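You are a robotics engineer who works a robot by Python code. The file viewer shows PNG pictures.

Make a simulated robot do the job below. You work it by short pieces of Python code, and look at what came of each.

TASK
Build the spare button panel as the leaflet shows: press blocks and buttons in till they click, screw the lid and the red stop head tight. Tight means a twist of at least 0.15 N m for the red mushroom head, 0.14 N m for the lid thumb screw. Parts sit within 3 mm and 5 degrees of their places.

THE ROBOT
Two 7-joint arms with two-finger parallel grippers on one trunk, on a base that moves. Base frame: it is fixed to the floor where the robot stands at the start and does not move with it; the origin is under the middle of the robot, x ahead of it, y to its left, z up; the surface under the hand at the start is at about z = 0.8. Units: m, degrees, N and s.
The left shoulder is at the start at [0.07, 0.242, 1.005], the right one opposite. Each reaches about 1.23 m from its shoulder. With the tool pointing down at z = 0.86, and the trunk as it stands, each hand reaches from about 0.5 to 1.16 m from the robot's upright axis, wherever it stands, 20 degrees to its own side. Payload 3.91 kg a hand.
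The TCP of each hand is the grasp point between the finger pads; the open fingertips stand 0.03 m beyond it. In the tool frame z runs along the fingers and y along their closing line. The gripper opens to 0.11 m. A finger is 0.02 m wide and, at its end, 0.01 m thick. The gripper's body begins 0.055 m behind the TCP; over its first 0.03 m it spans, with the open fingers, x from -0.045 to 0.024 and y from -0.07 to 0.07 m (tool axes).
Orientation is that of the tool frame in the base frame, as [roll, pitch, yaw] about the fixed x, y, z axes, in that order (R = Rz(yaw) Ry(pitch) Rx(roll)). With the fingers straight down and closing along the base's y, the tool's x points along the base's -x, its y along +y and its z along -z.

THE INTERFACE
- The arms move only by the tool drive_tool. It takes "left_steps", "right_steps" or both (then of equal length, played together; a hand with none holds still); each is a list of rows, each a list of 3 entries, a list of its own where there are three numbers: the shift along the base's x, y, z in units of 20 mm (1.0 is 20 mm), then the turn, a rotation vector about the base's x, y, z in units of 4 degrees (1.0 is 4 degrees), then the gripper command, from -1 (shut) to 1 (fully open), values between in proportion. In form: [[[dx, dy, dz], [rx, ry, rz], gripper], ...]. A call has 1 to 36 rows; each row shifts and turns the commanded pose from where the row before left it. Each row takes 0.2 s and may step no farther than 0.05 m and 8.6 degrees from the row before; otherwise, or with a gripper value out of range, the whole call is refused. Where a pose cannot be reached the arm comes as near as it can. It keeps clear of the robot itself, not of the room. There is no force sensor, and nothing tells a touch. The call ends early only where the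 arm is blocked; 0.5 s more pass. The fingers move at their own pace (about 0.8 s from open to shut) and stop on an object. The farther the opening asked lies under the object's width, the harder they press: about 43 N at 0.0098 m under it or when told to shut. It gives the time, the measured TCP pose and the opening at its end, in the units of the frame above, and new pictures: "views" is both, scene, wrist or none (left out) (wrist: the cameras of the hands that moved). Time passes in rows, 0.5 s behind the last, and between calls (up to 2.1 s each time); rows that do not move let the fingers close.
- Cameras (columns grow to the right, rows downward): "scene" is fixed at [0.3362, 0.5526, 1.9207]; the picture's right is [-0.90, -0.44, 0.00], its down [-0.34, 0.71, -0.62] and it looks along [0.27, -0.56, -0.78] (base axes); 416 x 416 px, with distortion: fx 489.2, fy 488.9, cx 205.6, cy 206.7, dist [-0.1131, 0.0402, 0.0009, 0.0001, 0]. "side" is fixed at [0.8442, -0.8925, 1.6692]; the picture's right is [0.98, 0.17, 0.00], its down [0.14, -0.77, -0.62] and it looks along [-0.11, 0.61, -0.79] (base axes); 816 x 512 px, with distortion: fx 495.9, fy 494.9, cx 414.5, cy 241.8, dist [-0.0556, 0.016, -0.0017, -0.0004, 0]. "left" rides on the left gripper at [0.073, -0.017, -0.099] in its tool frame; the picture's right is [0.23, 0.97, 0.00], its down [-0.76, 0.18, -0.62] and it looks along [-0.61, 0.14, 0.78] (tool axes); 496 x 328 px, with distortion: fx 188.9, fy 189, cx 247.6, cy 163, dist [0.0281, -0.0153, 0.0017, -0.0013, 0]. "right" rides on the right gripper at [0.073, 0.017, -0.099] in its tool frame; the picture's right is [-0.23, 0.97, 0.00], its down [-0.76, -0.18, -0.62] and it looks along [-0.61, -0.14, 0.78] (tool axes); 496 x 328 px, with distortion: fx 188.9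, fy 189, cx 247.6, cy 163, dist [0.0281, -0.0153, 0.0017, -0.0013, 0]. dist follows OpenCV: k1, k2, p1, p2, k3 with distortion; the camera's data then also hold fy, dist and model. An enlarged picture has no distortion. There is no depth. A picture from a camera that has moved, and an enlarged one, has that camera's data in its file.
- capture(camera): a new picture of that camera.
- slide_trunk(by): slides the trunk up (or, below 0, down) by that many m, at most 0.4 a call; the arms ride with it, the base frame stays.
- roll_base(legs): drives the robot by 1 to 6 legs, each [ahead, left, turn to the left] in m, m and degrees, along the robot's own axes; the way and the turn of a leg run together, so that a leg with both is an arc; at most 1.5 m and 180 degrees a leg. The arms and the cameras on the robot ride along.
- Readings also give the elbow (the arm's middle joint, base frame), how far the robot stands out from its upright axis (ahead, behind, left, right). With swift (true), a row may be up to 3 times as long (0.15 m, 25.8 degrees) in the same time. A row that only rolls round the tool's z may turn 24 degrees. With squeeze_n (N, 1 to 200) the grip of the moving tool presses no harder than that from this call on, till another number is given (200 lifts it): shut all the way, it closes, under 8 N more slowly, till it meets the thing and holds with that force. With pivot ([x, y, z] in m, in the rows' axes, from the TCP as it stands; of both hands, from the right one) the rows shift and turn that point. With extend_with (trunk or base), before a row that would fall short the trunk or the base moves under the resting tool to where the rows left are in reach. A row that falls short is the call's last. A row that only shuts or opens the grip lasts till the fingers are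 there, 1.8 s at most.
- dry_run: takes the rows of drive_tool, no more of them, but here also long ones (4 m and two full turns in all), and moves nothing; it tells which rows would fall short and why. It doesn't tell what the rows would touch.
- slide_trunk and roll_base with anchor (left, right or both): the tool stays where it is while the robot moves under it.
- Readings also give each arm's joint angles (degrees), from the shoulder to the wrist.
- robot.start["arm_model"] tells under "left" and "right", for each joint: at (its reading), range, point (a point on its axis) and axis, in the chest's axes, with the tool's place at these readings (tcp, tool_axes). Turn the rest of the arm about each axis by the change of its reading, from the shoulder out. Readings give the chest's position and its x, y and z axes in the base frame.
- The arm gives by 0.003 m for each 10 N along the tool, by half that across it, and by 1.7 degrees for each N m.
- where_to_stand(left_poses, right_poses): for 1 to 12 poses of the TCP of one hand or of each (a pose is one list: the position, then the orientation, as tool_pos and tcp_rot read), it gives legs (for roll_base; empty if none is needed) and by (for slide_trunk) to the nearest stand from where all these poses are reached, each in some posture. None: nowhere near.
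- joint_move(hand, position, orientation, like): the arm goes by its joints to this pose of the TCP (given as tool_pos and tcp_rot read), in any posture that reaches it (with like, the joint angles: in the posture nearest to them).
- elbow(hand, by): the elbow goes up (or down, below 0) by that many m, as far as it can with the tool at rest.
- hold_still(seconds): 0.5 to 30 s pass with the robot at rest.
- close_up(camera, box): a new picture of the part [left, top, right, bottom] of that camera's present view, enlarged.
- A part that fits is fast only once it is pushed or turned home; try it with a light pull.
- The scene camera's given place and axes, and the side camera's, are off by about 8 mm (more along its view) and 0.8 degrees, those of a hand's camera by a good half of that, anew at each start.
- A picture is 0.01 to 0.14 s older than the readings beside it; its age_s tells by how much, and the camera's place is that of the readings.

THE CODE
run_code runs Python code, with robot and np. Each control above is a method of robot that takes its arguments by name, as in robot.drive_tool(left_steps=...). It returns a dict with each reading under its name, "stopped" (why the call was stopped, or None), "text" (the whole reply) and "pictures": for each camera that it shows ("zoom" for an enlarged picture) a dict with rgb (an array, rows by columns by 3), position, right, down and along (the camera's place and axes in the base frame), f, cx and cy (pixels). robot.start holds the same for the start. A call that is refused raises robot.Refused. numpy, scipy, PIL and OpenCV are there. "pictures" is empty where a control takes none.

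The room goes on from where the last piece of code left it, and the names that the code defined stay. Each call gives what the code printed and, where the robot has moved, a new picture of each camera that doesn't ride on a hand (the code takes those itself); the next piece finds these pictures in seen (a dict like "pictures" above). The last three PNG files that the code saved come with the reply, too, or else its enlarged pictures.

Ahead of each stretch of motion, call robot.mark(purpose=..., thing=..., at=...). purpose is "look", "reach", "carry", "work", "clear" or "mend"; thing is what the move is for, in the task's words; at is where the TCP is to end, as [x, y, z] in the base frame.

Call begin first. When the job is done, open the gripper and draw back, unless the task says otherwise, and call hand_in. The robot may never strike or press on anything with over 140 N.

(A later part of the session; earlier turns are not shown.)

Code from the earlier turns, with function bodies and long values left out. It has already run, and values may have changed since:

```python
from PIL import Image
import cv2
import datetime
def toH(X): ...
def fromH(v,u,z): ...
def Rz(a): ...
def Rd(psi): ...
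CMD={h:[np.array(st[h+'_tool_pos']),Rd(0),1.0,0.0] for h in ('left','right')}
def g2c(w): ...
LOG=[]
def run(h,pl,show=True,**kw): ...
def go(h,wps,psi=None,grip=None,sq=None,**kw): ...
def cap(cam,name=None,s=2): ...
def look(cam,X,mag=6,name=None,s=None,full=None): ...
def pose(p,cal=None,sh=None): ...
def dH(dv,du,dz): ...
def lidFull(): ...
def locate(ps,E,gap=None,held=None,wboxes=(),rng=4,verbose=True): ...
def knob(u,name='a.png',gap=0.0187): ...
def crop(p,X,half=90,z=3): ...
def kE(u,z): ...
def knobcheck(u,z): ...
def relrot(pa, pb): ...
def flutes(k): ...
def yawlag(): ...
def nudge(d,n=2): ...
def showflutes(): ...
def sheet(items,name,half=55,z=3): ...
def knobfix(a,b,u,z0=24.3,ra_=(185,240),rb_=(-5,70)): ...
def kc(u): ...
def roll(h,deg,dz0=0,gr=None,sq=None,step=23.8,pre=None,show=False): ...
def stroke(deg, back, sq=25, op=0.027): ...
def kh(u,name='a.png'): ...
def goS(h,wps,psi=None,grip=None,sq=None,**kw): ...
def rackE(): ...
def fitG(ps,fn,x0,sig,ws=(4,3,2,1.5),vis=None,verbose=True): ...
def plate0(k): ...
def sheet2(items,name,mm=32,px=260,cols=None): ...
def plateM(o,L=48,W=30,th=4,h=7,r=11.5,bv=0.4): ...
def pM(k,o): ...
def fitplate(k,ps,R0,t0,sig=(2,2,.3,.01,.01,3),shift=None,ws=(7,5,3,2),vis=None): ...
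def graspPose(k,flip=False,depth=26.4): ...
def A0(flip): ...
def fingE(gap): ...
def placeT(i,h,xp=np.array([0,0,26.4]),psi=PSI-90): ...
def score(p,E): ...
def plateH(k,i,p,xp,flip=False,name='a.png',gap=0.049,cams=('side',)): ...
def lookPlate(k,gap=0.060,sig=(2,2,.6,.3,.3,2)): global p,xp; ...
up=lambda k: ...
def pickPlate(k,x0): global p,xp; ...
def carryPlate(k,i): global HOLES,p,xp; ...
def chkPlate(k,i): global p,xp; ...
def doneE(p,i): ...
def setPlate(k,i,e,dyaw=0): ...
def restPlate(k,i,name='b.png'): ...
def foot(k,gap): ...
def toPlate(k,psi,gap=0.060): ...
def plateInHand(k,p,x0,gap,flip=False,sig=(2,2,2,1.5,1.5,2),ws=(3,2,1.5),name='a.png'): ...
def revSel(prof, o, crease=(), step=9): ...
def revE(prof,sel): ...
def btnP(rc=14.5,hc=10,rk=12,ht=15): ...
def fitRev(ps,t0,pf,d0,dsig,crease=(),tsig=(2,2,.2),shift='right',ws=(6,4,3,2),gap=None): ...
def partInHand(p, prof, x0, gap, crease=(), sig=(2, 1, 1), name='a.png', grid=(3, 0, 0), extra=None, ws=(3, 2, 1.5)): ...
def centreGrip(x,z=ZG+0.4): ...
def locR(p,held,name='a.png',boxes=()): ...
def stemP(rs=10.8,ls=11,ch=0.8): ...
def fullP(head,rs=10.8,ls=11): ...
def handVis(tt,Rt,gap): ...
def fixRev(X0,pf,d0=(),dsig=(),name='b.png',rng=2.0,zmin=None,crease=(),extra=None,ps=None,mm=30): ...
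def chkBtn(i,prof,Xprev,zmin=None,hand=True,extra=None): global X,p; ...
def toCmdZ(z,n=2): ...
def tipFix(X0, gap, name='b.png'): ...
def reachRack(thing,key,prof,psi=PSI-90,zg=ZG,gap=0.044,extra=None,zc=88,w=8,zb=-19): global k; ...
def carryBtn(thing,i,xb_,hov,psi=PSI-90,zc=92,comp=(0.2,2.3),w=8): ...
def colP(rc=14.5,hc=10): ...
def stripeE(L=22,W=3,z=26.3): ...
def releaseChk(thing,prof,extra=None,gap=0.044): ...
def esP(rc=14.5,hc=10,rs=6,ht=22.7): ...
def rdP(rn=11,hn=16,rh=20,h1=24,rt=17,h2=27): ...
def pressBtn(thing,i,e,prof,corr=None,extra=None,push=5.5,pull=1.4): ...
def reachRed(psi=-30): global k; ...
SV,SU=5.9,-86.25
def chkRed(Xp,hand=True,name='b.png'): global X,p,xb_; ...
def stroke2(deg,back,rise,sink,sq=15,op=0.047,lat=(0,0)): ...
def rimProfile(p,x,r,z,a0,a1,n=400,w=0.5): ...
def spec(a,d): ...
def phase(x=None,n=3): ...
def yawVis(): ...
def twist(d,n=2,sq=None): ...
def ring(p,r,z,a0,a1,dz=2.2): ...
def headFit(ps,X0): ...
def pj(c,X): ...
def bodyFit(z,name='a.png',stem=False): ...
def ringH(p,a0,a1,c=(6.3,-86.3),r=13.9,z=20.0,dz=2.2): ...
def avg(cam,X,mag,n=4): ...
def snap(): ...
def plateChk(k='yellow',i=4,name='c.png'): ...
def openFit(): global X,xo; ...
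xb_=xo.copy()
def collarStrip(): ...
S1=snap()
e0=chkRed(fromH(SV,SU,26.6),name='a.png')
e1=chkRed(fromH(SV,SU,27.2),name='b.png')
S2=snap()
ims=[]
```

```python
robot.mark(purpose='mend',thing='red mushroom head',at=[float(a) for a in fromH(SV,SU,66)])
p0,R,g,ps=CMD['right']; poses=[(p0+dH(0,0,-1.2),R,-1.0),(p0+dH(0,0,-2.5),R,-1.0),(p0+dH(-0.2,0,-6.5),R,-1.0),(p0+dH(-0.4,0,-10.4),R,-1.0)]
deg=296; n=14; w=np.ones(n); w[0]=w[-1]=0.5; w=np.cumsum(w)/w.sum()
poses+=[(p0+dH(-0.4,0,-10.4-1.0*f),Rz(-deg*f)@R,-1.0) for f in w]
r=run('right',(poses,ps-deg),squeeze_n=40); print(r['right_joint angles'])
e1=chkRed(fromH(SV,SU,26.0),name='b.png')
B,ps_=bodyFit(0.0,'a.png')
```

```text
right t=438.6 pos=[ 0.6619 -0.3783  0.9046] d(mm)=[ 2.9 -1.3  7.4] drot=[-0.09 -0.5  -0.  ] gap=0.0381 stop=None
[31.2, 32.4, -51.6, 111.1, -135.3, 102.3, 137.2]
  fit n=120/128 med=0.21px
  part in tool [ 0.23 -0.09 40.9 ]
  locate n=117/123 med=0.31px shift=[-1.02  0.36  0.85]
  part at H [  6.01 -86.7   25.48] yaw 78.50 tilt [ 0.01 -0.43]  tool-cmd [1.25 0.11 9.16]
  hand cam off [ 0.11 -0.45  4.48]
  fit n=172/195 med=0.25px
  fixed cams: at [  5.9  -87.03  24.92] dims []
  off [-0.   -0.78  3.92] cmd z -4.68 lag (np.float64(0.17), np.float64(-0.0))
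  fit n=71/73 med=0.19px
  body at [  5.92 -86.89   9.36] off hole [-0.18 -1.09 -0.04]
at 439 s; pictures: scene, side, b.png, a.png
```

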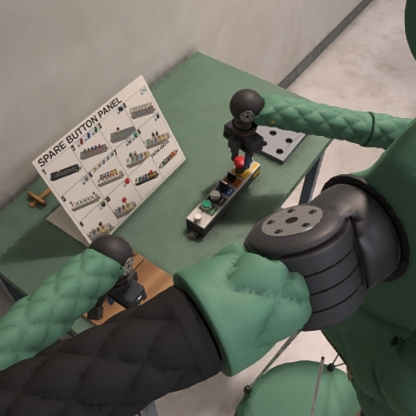

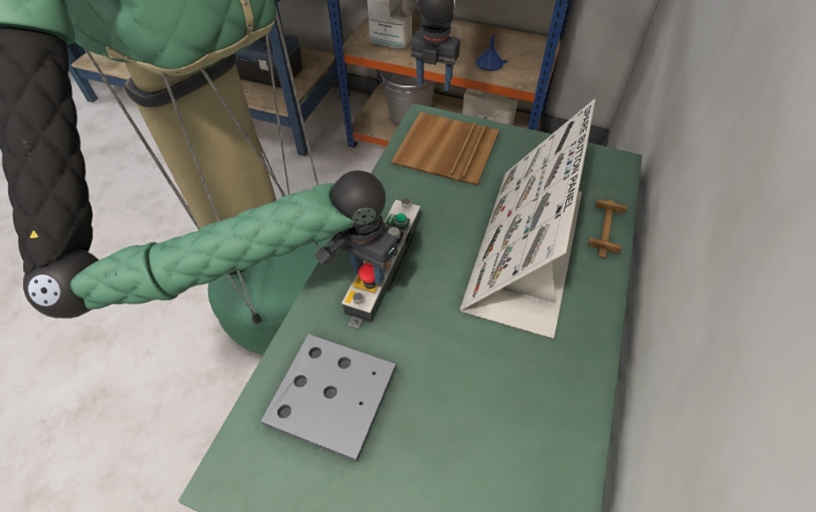

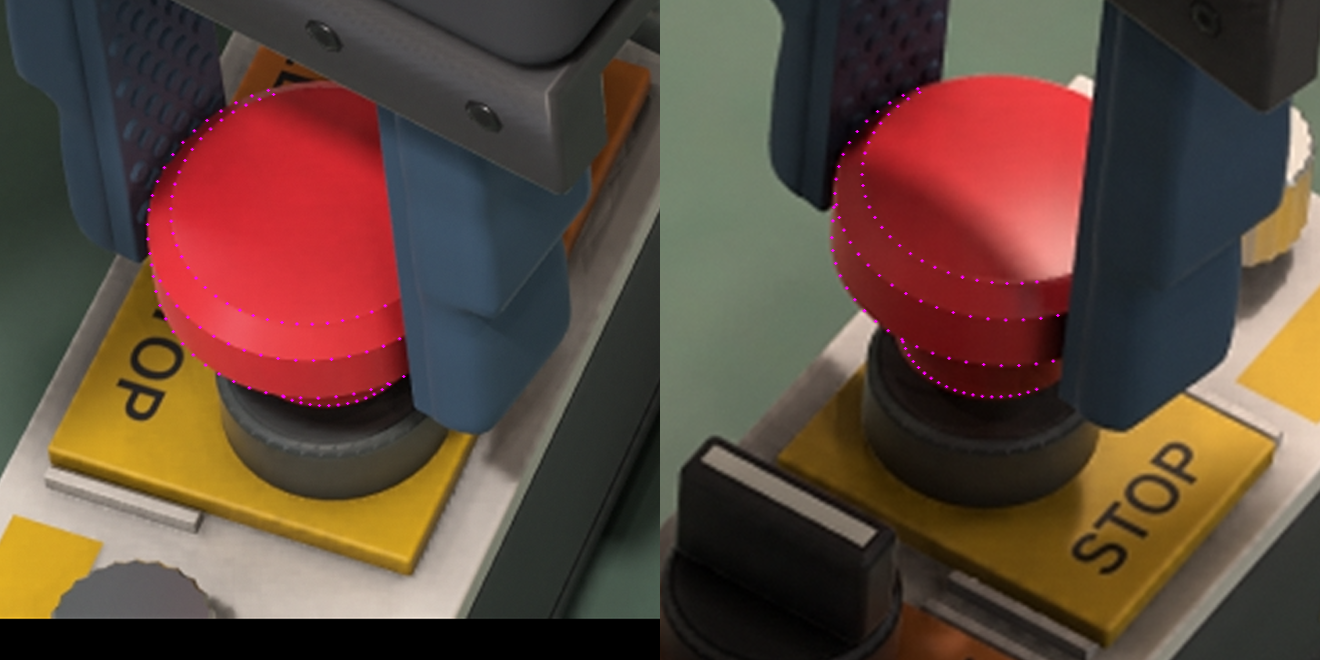

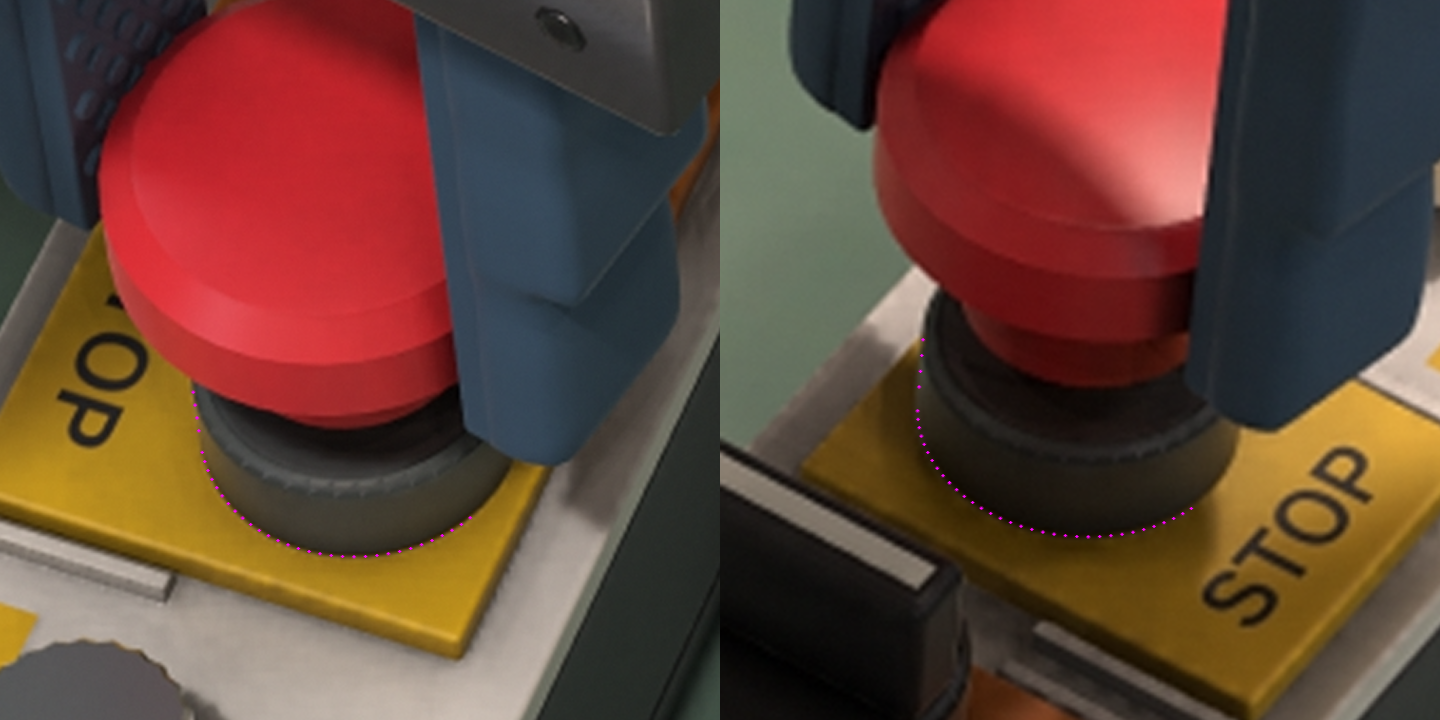

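```python
robot.mark(purpose='work',thing='stop body',at=[float(a) for a in fromH(4.6,-86.3,67.3)])
go('right',[fromH(4.6,-86.3,67.3)],n=4)
e2=chkRed(fromH(SV,SU,25.5),name='b.png')
B,ps_=bodyFit(0.4,'a.png')
```

```text
right t=439.6 pos=[ 0.662  -0.3783  0.9051] d(mm)=[ 2.7 -1.6 -2.2] drot=[ 0.11 -0.26 -0.  ] gap=0.0381 stop=None
  fit n=120/127 med=0.20px
  part in tool [ 0.2  -0.08 40.91]
  locate n=117/123 med=0.36px shift=[-1.4   1.54  1.33]
  part at H [  5.79 -86.51  25.66] yaw 78.38 tilt [-0.03 -0.26]  tool-cmd [ 0.97 -0.01 -0.72]
  hand cam off [-0.11 -0.26  4.66]
  fit n=172/195 med=0.35px
  fixed cams: at [  5.87 -87.01  25.42] dims []
  off [-0.03 -0.76  4.42] cmd z 5.39 lag (np.float64(0.05), np.float64(-0.0))
  fit n=83/85 med=0.27px
  body at [  5.75 -86.87   9.77] off hole [-0.35 -1.07  0.37]
at 440 s; pictures: scene, side, b.png, a.png
```

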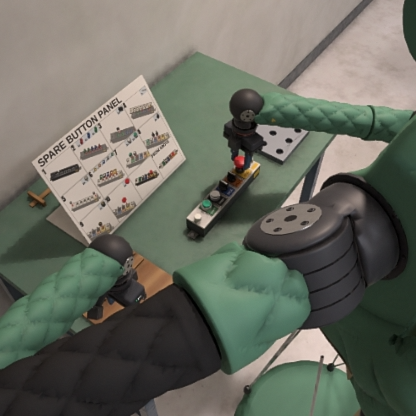

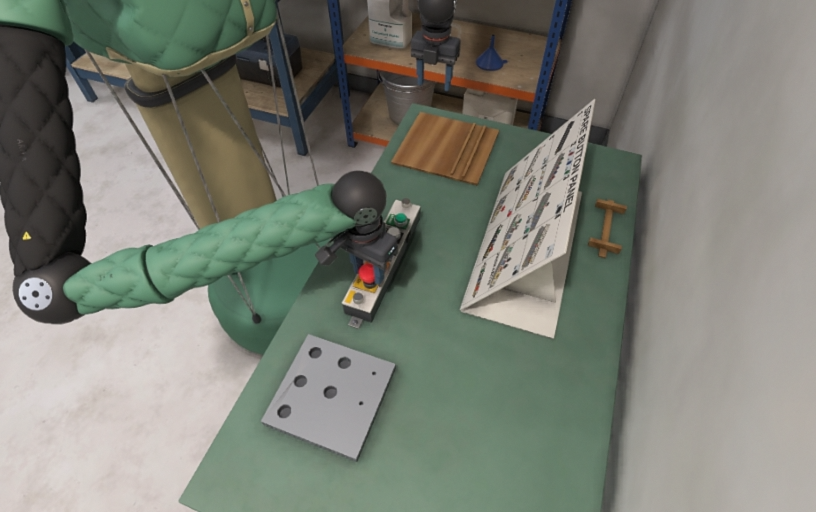

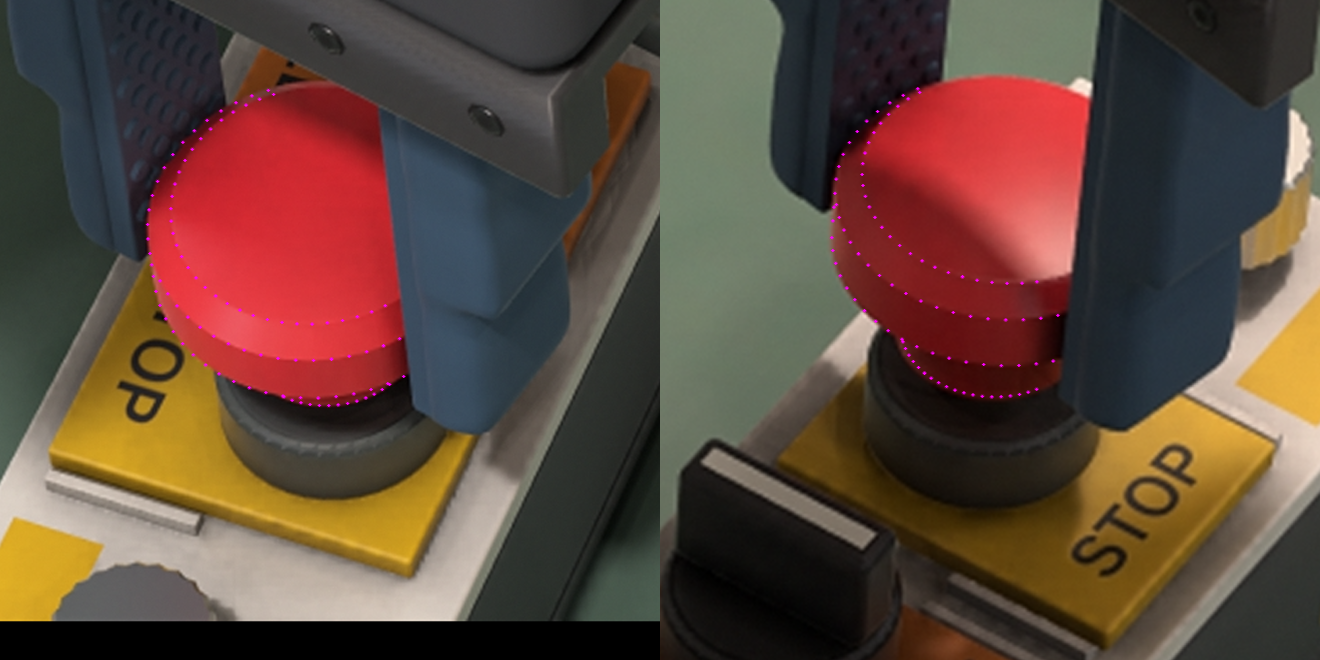

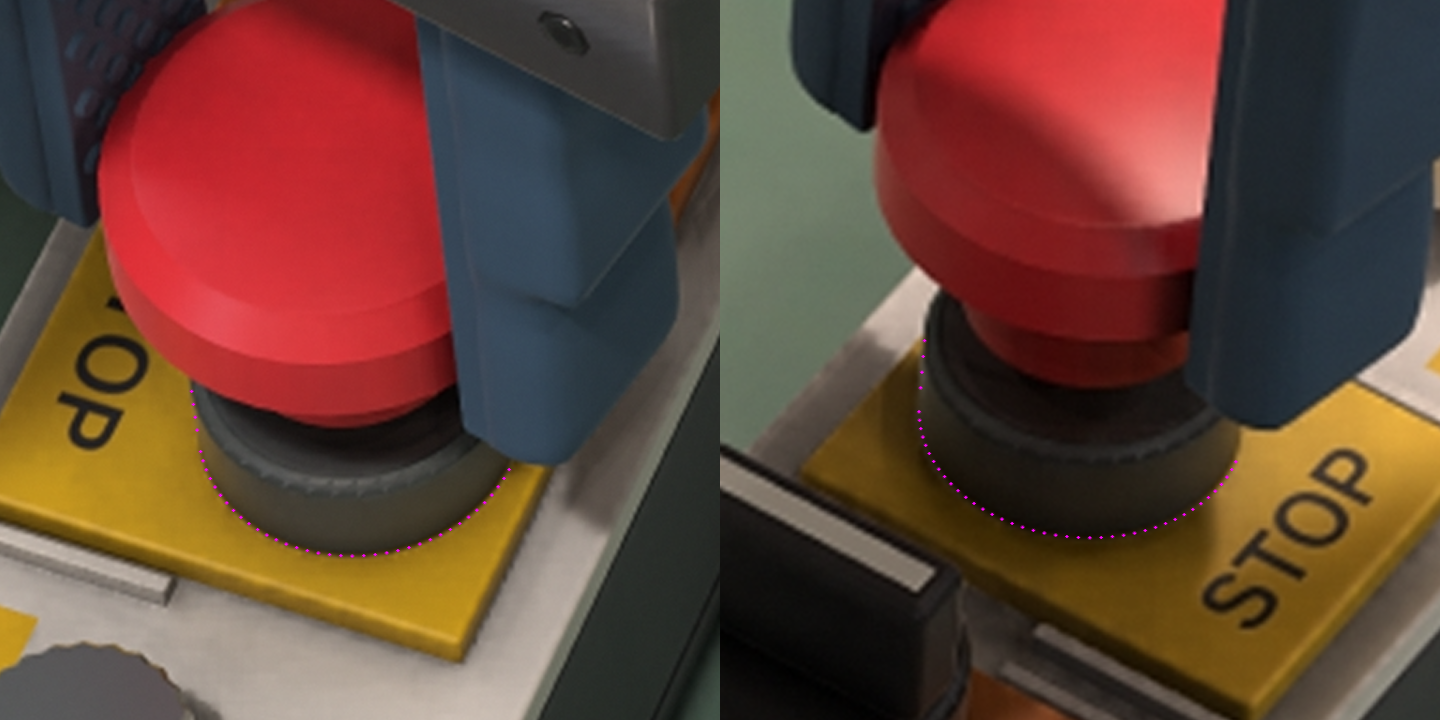

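```python
def strokeP(psi0,deg,hoff,zg=66.3,pre=8.5,lat=(4.6,-86.2),sq=40,op=0.047):
    """open, wind back to psi0, shut, press, turn"""
    p,R,g,ps=CMD['right']; pn=p.copy(); pn[2]=fromH(0,0,21+hoff+xb_[2]-0.3)[2]; p1=fromH(lat[0],lat[1],zg)
    def fr(d):
        n=int(np.ceil(abs(d)/24.5+1)); w=np.ones(n); w[0]=w[-1]=0.5; return np.cumsum(w)/w.sum()
    poses=([(pn,R,g)] if abs(pn[2]-p[2])>0.001 else [])+[(pn,R,g2c(op))]; back=psi0-ps
    poses+=[(pn+(p1-pn)*min(1,f*4),Rz(back*f)@R,g2c(op)) for f in fr(back)]; R2=poses[-1][1]; poses+=[(p1,R2,-1.0)]
    poses+=[(p1+dH(0,0,-pre*0.5),R2,-1.0),(p1+dH(-0.2,0,-pre),R2,-1.0)]
    poses+=[(p1+dH(-0.2,0,-pre-2.0*deg/360*f),Rz(-deg*f)@R2,-1.0) for f in fr(deg)]
    print(len(poses)); assert len(poses)<=36
    r=run('right',(poses,psi0-deg),squeeze_n=sq,swift=True); print('  J',r['right_joint angles']); return r
robot.mark(purpose='work',thing='red mushroom head',at=[float(a) for a in fromH(SV,SU,64.4)])
r=strokeP(30,335,4.0)
xb_[2]=41.5
e1=chkRed(fromH(SV,SU-0.4,23.2),name='b.png')
B,ps_=bodyFit(0.0,'a.png')
```

```text
35
right t=447.4 pos=[ 0.6623 -0.3788  0.9048] d(mm)=[ 3.2 -2.2  8.9] drot=[-0.06 -0.08  0.3 ] gap=0.0379 stop=None
  J [31.3, 32.3, -51.7, 110.9, -135.1, 102.6, 150.5]
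  fit n=125/128 med=0.21px
  part in tool [-1.09 -0.11 41.37]
  locate n=127/133 med=0.33px shift=[-1.34  0.79  0.36]
  part at H [  6.13 -86.1   23.2 ] yaw 65.13 tilt [-0.08 -0.1 ]  tool-cmd [ 1.09 -0.8   8.63]
  hand cam off [0.23 0.15 2.2 ]
  fit n=133/151 med=0.34px
  fixed cams: at [  6.04 -86.75  23.4 ] dims []
  off [ 0.14 -0.5   2.4 ] cmd z -6.43 lag (np.float64(0.28), np.float64(0.3))
  fit n=60/61 med=0.23px
  body at [  5.81 -86.71   9.37] off hole [-0.29 -0.91 -0.03]
at 447 s; pictures: scene, side, b.png, a.png
```

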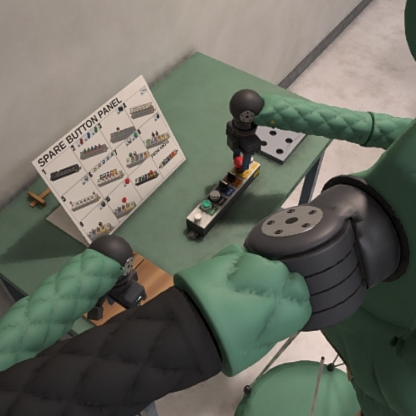

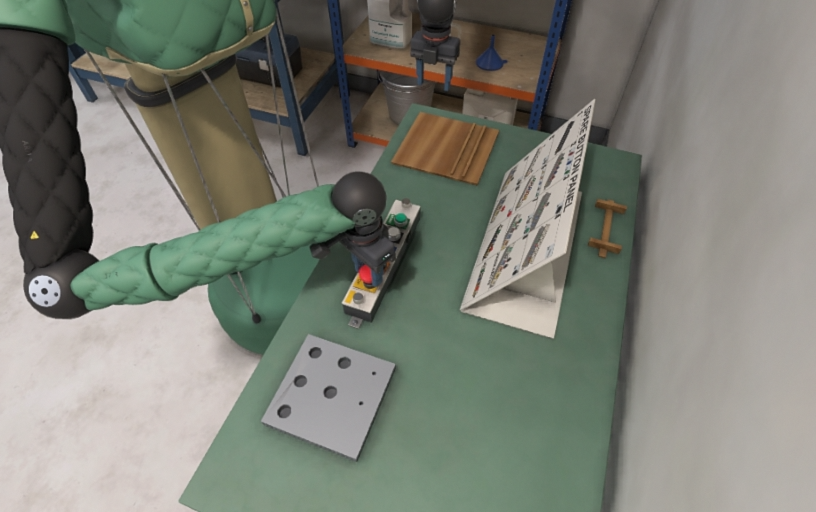

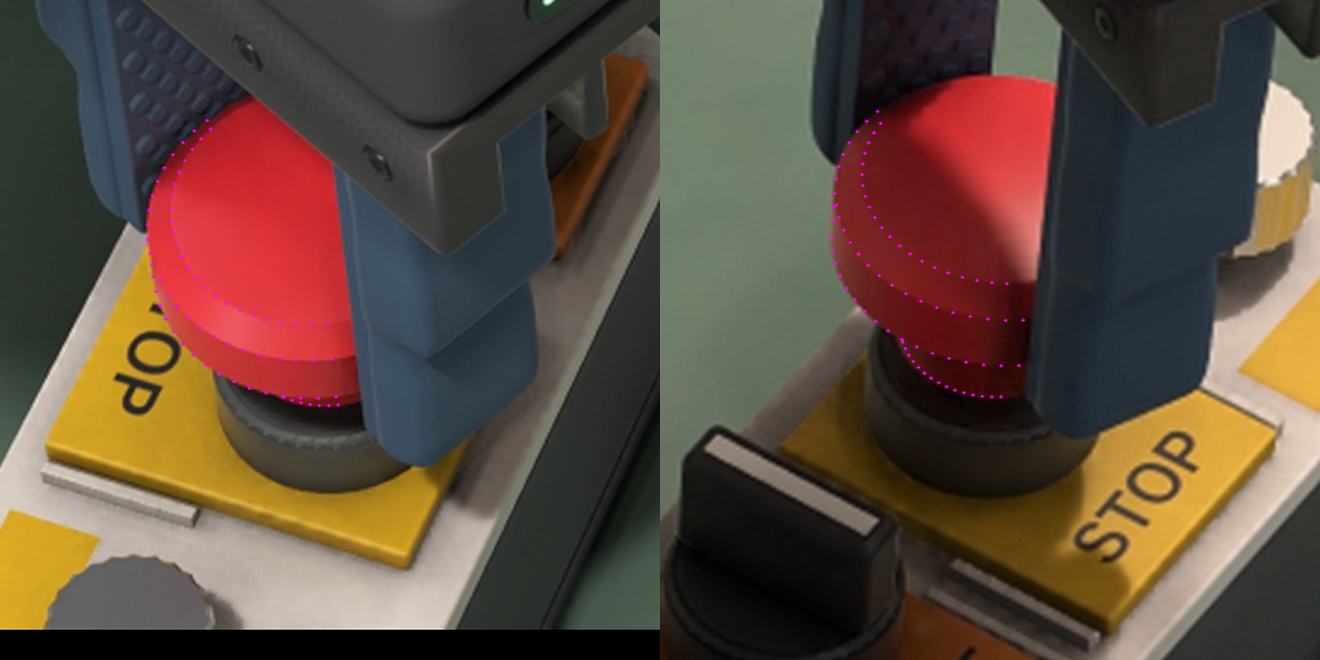

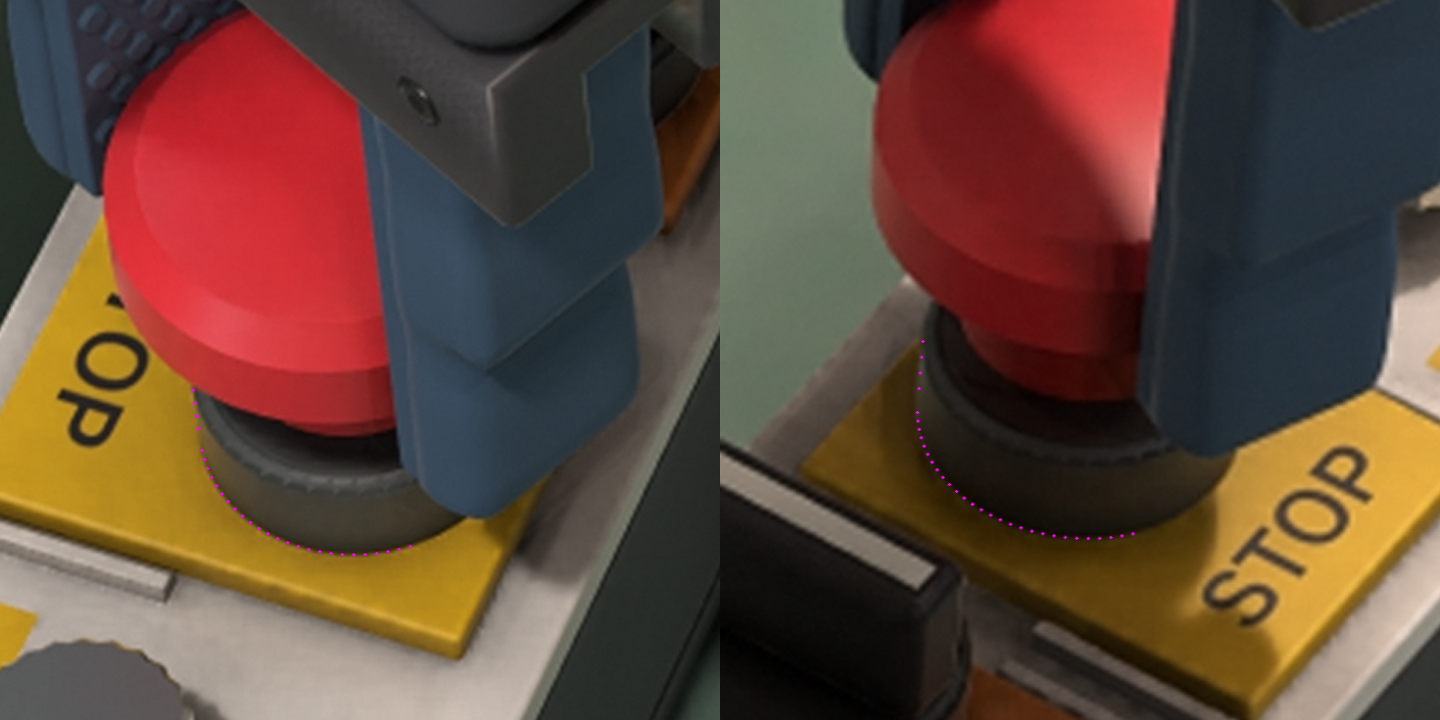

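```python
def strokeP(psi0,deg,hoff,zg=66.0,pre=8.5,latg=(5.4,-85.5),lat=(4.5,-86.2),sq=40,op=0.047):
    p,R,g,ps=CMD['right']; pn=p.copy(); pn[2]=fromH(0,0,21+hoff+xb_[2]-0.3)[2]; p1=fromH(latg[0],latg[1],zg); p2=fromH(lat[0],lat[1],zg-pre)
    def fr(d):
        n=int(np.ceil(abs(d)/24.5+1)); w=np.ones(n); w[0]=w[-1]=0.5; return np.cumsum(w)/w.sum()
    poses=([(pn,R,g)] if abs(pn[2]-p[2])>0.001 else [])+[(pn,R,g2c(op))]; back=psi0-ps
    poses+=[(pn+(p1-pn)*min(1,f*4),Rz(back*f)@R,g2c(op)) for f in fr(back)]; R2=poses[-1][1]; poses+=[(p1,R2,-1.0)]
    poses+=[((p1+p2)/2,R2,-1.0),(p2,R2,-1.0)]
    poses+=[(p2+dH(0,0,-1.75*deg/360*f),Rz(-deg*f)@R2,-1.0) for f in fr(deg)]
    print(len(poses)); assert len(poses)<=36
    r=run('right',(poses,psi0-deg),squeeze_n=sq,swift=True); print('  J',r['right_joint angles']); return r
robot.mark(purpose='work',thing='red mushroom head',at=[float(a) for a in fromH(SV,SU,64.4)])
r=strokeP(30,320,2.4)
xb_[:]=[0,0,42.7]
e1=chkRed(fromH(SV,SU-0.4,21.8),name='b.png')
B,ps_=bodyFit(0.0,'a.png')
```

```text
35
right t=455.5 pos=[ 0.6628 -0.3773  0.9055] d(mm)=[ 3.6 -0.7  9.5] drot=[ 0.25 -0.2   0.5 ] gap=0.0379 stop=None
  J [33.1, 33.5, -54.1, 110.9, -133.2, 100.8, 136.8]
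  fit n=123/128 med=0.20px
  part in tool [ 0.74 -0.09 42.8 ]
  locate n=120/126 med=0.25px shift=[-1.48  2.36  0.09]
  part at H [  6.13 -86.58  22.66] yaw 80.41 tilt [ 0.38 -0.24]  tool-cmd [1.53 0.05 9.52]
  hand cam off [ 0.23 -0.33  1.66]
  fit n=174/199 med=0.25px
  fixed cams: at [  6.15 -87.06  22.  ] dims []
  off [ 0.25 -0.81  1.  ] cmd z -7.86 lag (np.float64(0.57), np.float64(0.5))
  fit n=71/73 med=0.20px
  body at [  6.07 -86.81   9.38] off hole [-0.03 -1.01 -0.02]
at 455 s; pictures: scene, side, b.png, a.png
```

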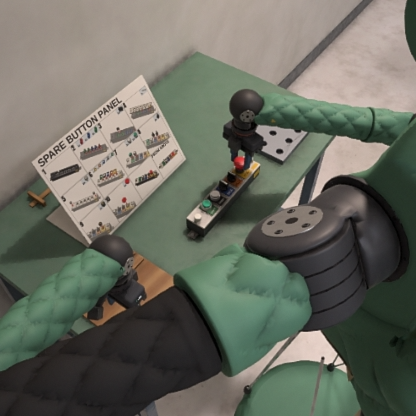

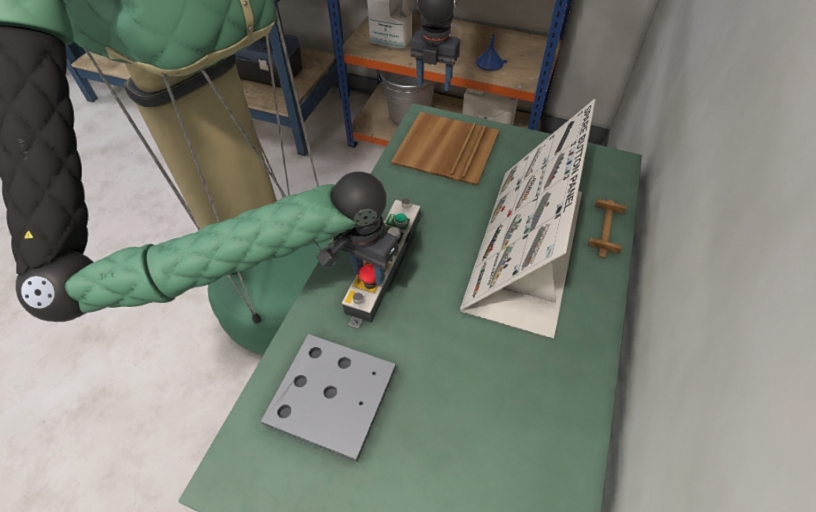

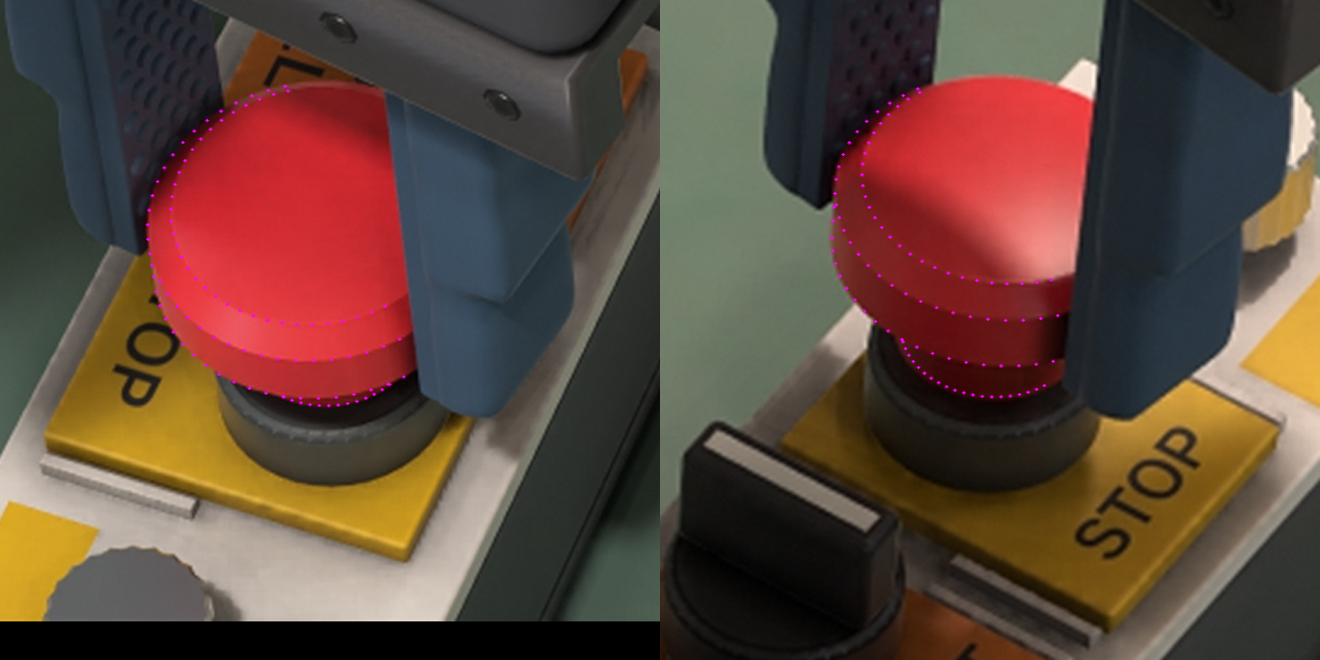

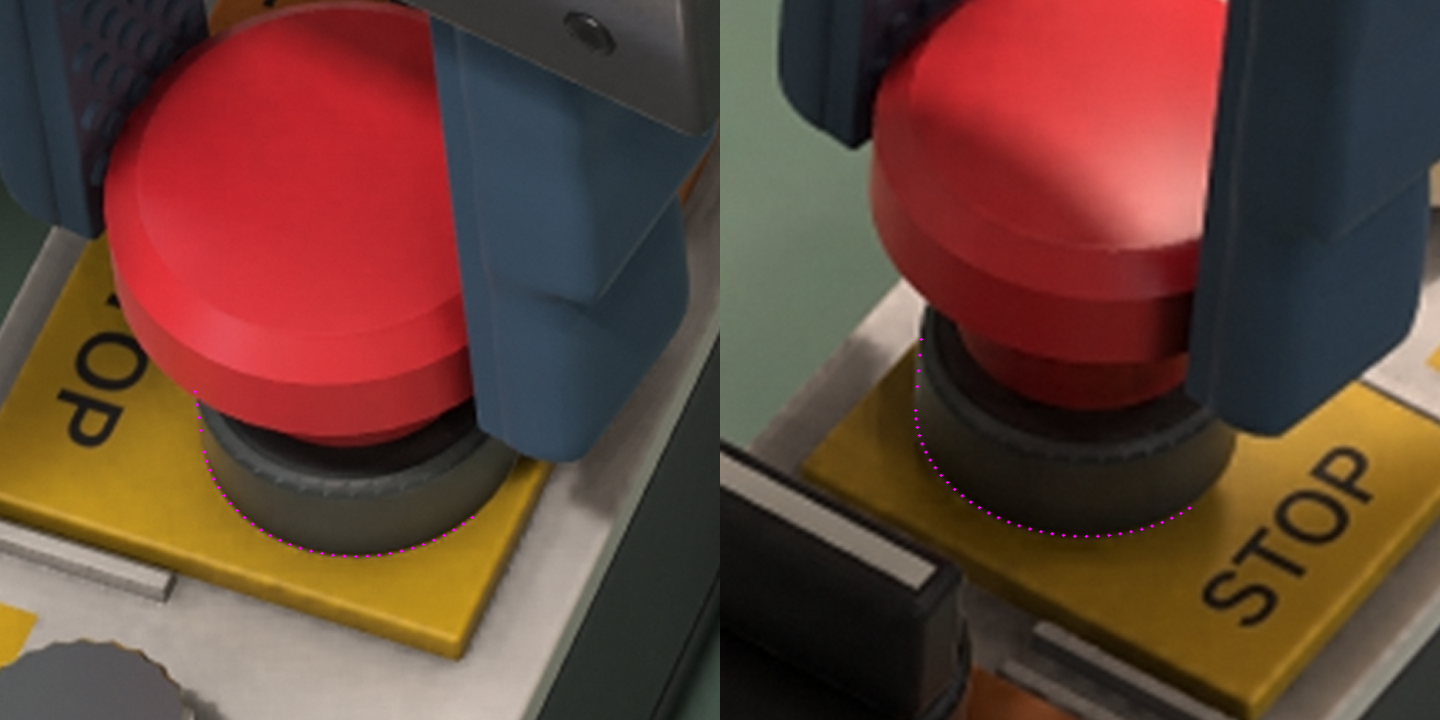

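```python
def collarFix(show=None):
    out=[];ss=[]
    for cam in ('side','scene'):
        q=avg(cam,fromH(SV,SU,20),12); o=toH(pose(q)[1]); az=np.degrees(np.arctan2(o[1]-SU,o[0]-SV)); a0=9*round(az/9)-45
        s=ringH(q,a0,a0+90,c=(B[0],B[1]),z=20.0,dz=3); I=s.astype(float)-128; a=np.radians(np.linspace(a0,a0+90,700)); c=(I*np.hanning(700))@np.exp(-1j*40*a); j=abs(c).argmax()
        out.append((cam,round((-np.degrees(np.angle(c[j]))/40)%9,2),j,round(abs(c[j])))); ss.append(s)
    print('  collar',out); return np.vstack(ss)
ph0=phase(); sA=collarFix(); cA=collarStrip()
twist(-13.5,2)
ph1=phase(); sB=collarFix(); cB=collarStrip()
Image.fromarray(cv2.resize(np.vstack([sA[:50],sB[:50],sA[50:],sB[50:],cA,cB]),None,fx=2,fy=2)).save('a.png'); print(ph0,ph1)
```

```text
fit n=94/97 med=0.23px
  part in tool [ 0.68 -0.05 42.77]
  phase in hand [0.41 0.77 0.37 0.86 0.43 0.73] amp 0.021
  collar [('side', np.float64(5.2), np.int64(24), 9534), ('scene', np.float64(3.33), np.int64(35), 5871)]
  collar phase 4.79 row 46 az -111
-13.5 lag (np.float64(0.42), np.float64(0.4)) 0.42 gap 0.0379 J7 148.9
  fit n=96/98 med=0.22px
  part in tool [ 0.68 -0.05 42.8 ]
  phase in hand [0.6  0.56 0.64 0.52 0.66 0.61] amp 0.02
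  collar [('side', np.float64(0.73), np.int64(22), 11176), ('scene', np.float64(8.28), np.int64(36), 4922)]
  collar phase 0.24 row 41 az -126
0.5489163052616683 0.6123332020724656
at 456 s; pictures: scene, side, a.png
```

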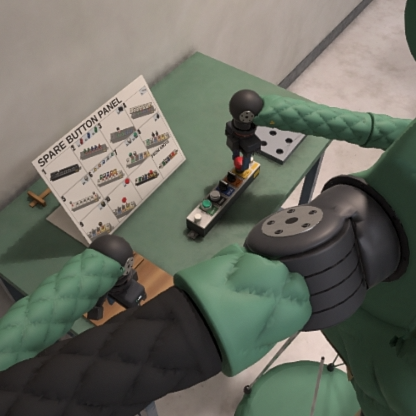

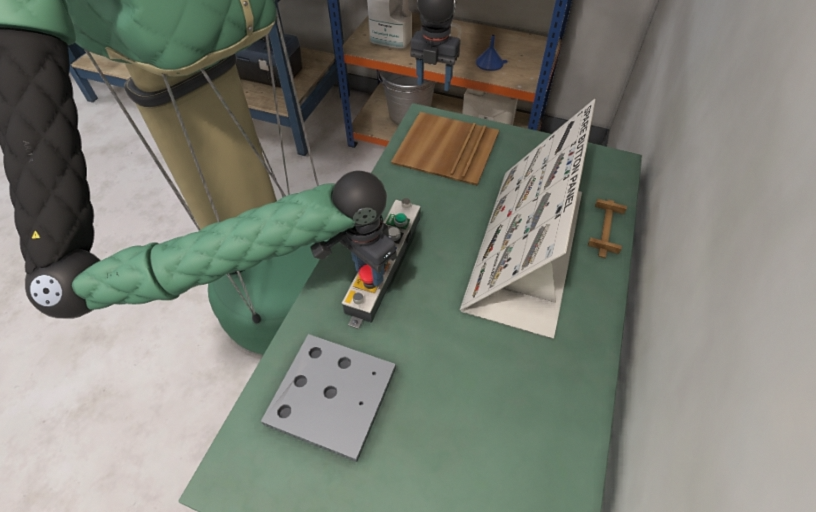

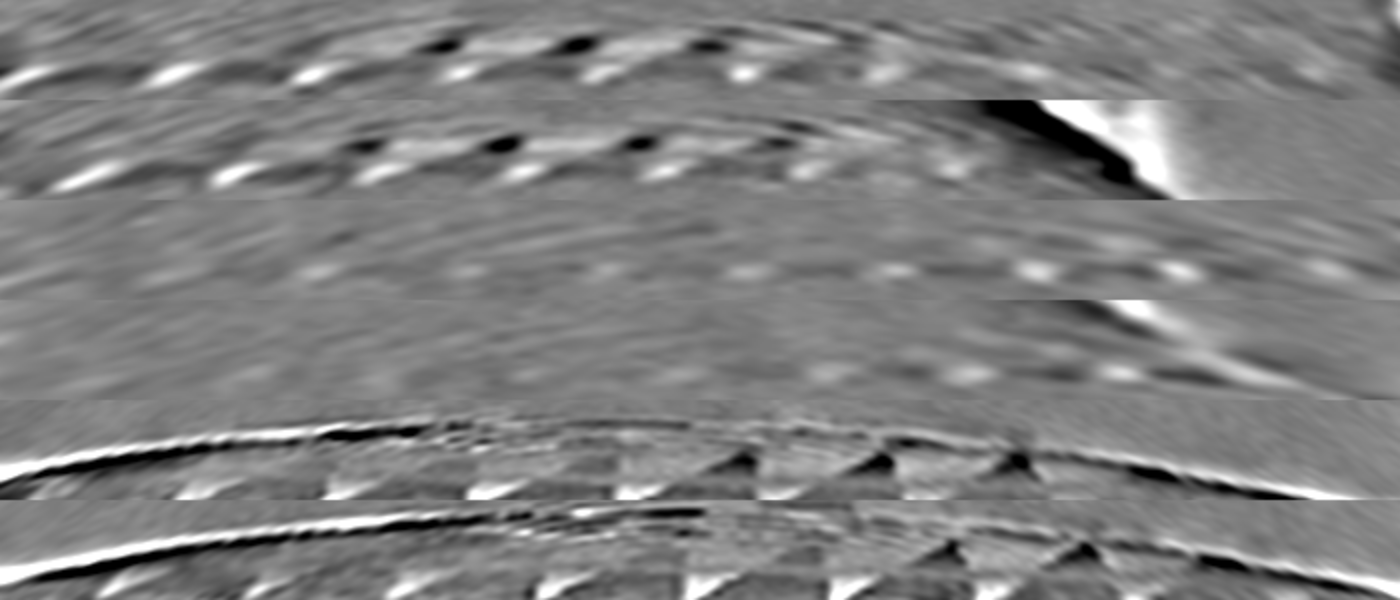

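```python
for i,(h,p,R,r) in enumerate(LOG):
    q=toH(p)
    if h=='right' and abs(q[0])<15 and abs(q[1])<95 and (q[2]<46 or i>=171) and not (60<i<130):
        m=toH(np.array(r[h+'_tool_pos'])); print(i,r['time_s'],'cmd',q.round(1),'meas',m.round(1),'d',(m-q).round(1),'gap',r[h+'_finger_gap'])
```

```text
146 335.3 cmd [ 6.2 86.1 43.4] meas [ 7.6 84.6 43.9] d [ 1.4 -1.5  0.5] gap 0.0271
147 336.3 cmd [ 6.2 86.1 39.5] meas [ 7.1 84.2 40.3] d [ 0.9 -1.9  0.8] gap 0.0271
148 337.0 cmd [ 6.2 86.1 35.5] meas [ 7.1 84.2 40.3] d [ 0.9 -1.9  4.8] gap 0.0271
149 337.9 cmd [ 6.2 86.1 42.5] meas [ 7.1 84.2 40.3] d [ 0.9 -1.9 -2.2] gap 0.0271
150 338.7 cmd [ 6.2 86.1 42.5] meas [ 6.4 85.  42.2] d [ 0.3 -1.1 -0.3] gap 0.0445
154 350.5 cmd [ 6.8 43.6 36. ] meas [ 6.8 41.8 40.9] d [ 0.  -1.8  4.9] gap 0.0272
155 351.3 cmd [ 6.8 43.6 42.9] meas [ 6.9 41.8 40.9] d [ 0.1 -1.8 -2. ] gap 0.0272
156 352.1 cmd [ 6.8 43.6 42.9] meas [ 8.1 43.  41.2] d [ 1.3 -0.6 -1.7] gap 0.0445
160 362.1 cmd [ 6.2  1.4 35.3] meas [ 7.   1.3 41.3] d [ 0.8 -0.1  6. ] gap 0.0276
161 362.9 cmd [ 6.2  1.4 42.4] meas [ 7.   1.3 41.3] d [ 0.8 -0.1 -1.1] gap 0.0276
162 363.8 cmd [ 6.2  1.4 42.4] meas [ 8.1  1.3 41.8] d [ 1.9 -0.1 -0.6] gap 0.0444
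166 373.5 cmd [  6.1 -41.7  36.2] meas [  7.2 -42.1  42.1] d [ 1.1 -0.4  5.9] gap 0.0273
167 374.3 cmd [  6.1 -41.7  43. ] meas [  7.2 -42.1  42.1] d [ 1.1 -0.4 -0.9] gap 0.0273
168 375.0 cmd [  6.1 -41.7  43. ] meas [  7.3 -40.6  42.4] d [ 1.3  1.1 -0.6] gap 0.0443
171 382.7 cmd [  6.3 -84.3  63.6] meas [  8.7 -85.   63.7] d [ 2.5 -0.7  0.1] gap 0.0273
172 384.9 cmd [  6.1 -85.   36. ] meas [  7.1 -85.9  41.6] d [ 1.  -0.9  5.6] gap 0.0273
173 385.9 cmd [  6.1 -85.   43.4] meas [  7.2 -85.9  41.6] d [ 1.1 -0.8 -1.8] gap 0.0273
174 387.3 cmd [  6.1 -85.   43.4] meas [  8.2 -86.3  43.7] d [ 2.1 -1.3  0.3] gap 0.0446
177 396.7 cmd [  5.3 -86.2  78.7] meas [  5.2 -87.9  78.1] d [-0.1 -1.7 -0.6] gap 0.0388
178 397.9 cmd [  5.2 -86.5  70.2] meas [  6.6 -87.6  70.3] d [ 1.4 -1.1  0.1] gap 0.0388
179 398.5 cmd [  4.8 -86.5  66.7] meas [  6.6 -87.7  69.9] d [ 1.8 -1.2  3.2] gap 0.0388
180 402.5 cmd [  4.5 -86.5  67. ] meas [  7.1 -88.1  68.8] d [ 2.6 -1.6  1.8] gap 0.0388
181 410.2 cmd [  4.8 -86.5  66. ] meas [  6.3 -86.7  67.9] d [ 1.5 -0.2  1.9] gap 0.0384
182 410.8 cmd [  4.8 -86.5  66. ] meas [  6.4 -86.8  67.9] d [ 1.7 -0.3  1.9] gap 0.0384
183 411.6 cmd [  4.8 -86.5  69.5] meas [  5.2 -86.6  69. ] d [ 0.4 -0.1 -0.5] gap 0.0384
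184 416.0 cmd [  4.8 -86.1  84. ] meas [  6.  -86.4  85.4] d [ 1.3 -0.3  1.4] gap 0.0386
185 417.9 cmd [  4.7 -86.1  63.1] meas [  5.9 -85.6  66.6] d [1.2 0.5 3.5] gap 0.0386
186 418.9 cmd [  4.7 -86.1  69.3] meas [  5.  -87.3  69. ] d [ 0.3 -1.3 -0.3] gap 0.0386
187 421.8 cmd [  4.8 -86.1  59.9] meas [  6.8 -86.5  67.9] d [ 2.  -0.4  8. ] gap 0.0378
188 422.6 cmd [  4.8 -86.1  66.5] meas [  7.2 -86.4  68.1] d [ 2.3 -0.3  1.6] gap 0.0378
189 423.5 cmd [  4.8 -86.1  66.5] meas [  6.7 -86.   68. ] d [1.9 0.  1.5] gap 0.0384
190 425.9 cmd [  4.4 -86.4  84.5] meas [  6.  -85.5  84.3] d [ 1.6  0.8 -0.2] gap 0.038
191 427.5 cmd [  4.3 -87.   68.5] meas [  5.6 -86.1  68.3] d [ 1.3  0.9 -0.2] gap 0.038
192 428.1 cmd [  4.3 -87.   67.5] meas [  5.4 -86.5  68.2] d [1.1 0.5 0.7] gap 0.038
193 429.0 cmd [  4.3 -87.   61. ] meas [  5.6 -87.3  67.3] d [ 1.3 -0.4  6.3] gap 0.038
194 430.1 cmd [  3.7 -87.5  65.6] meas [  4.2 -87.4  65.5] d [ 0.5  0.1 -0.1] gap 0.0469
195 431.1 cmd [  4.8 -86.6  67.1] meas [  5.7 -87.9  66.5] d [ 0.9 -1.3 -0.6] gap 0.0469
196 432.0 cmd [  4.8 -86.6  67.1] meas [  5.8 -87.9  66.7] d [ 1.  -1.3 -0.4] gap 0.0389
197 433.6 cmd [  4.8 -86.6  67.1] meas [  6.  -87.8  66.8] d [ 1.2 -1.1 -0.3] gap 0.0389
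198 434.5 cmd [  4.8 -86.6  68.6] meas [  5.  -87.6  67.3] d [ 0.2 -1.  -1.3] gap 0.039
199 438.6 cmd [  4.4 -86.6  57.2] meas [  7.4 -87.4  64.6] d [ 3.  -0.8  7.4] gap 0.0381
200 439.6 cmd [  4.6 -86.3  67.3] meas [  7.5 -87.4  65.1] d [ 2.9 -1.1 -2.2] gap 0.0381
201 447.4 cmd [  4.4 -86.2  55.9] meas [  7.9 -87.9  64.8] d [ 3.5 -1.7  8.9] gap 0.0379
202 455.5 cmd [  4.5 -86.2  55.9] meas [  8.2 -86.3  65.5] d [ 3.7 -0.1  9.5] gap 0.0379
203 456.2 cmd [  4.5 -86.2  55.9] meas [  8.  -85.9  65.4] d [3.5 0.3 9.4] gap 0.0379
at 456 s; pictures: none, as the robot has not moved
```

```python
def hp(v,u,z,psi,g=-1.0):
    R=Rd(psi); return (fromH(v,u,z)-R@np.array([xb_[0],xb_[1],0])/1000,R,g)
xb_[:]=[0.68,-0.05,42.8]; ps=CMD['right'][3]
a=toH(CMD['right'][0]+CMD['right'][1]@np.array([xb_[0],xb_[1],0])/1000); print(a,ps, np.abs(Rd(ps)-CMD['right'][1]).max())
robot.mark(purpose='mend',thing='red mushroom head',at=[float(x) for x in CMD['right'][0]])
poses=[hp(a[0],a[1],a[2]-0.8*min(1,i+1),ps+d) for i,d in enumerate((6,20,36,50))]
run('right',(poses,ps+50),swift=True)
ph2=phase(); sC=collarFix(); cC=collarStrip(); e1=chkRed(fromH(SV,SU-0.4,22.2),name='b.png')
```

```text
[  4.273  -86.8429  55.9444] -303.5 3.3306690738754696e-16
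right t=457.3 pos=[ 0.6624 -0.3771  0.9056] d(mm)=[ 3.8 -0.6 10.4] drot=[ 0.28 -0.23 -0.  ] gap=0.0379 stop=None
  fit n=97/102 med=0.21px
  part in tool [ 0.66 -0.07 42.8 ]
  phase in hand [0.78 0.37 0.77 0.3  0.7  0.34] amp 0.018
  collar [('side', np.float64(1.01), np.int64(33), 7989), ('scene', np.float64(3.21), np.int64(37), 5800)]
  collar phase 2.55 row 35 az -76
  fit n=119/128 med=0.13px
  part in tool [ 0.71 -0.09 42.83]
  locate n=119/122 med=0.46px shift=[-0.95  1.15  1.03]
  part at H [  5.8  -86.31  22.2 ] yaw 116.43 tilt [ 0.25 -0.25]  tool-cmd [1.32 0.33 9.88]
  hand cam off [-0.1  -0.06  1.2 ]
  fit n=244/286 med=0.27px
  fixed cams: at [  5.87 -86.78  22.13] dims []
  off [-0.03 -0.53  1.13] cmd z -8.68 lag (np.float64(0.1), np.float64(-0.0))
at 457 s; pictures: scene, side, a.png, b.png
```

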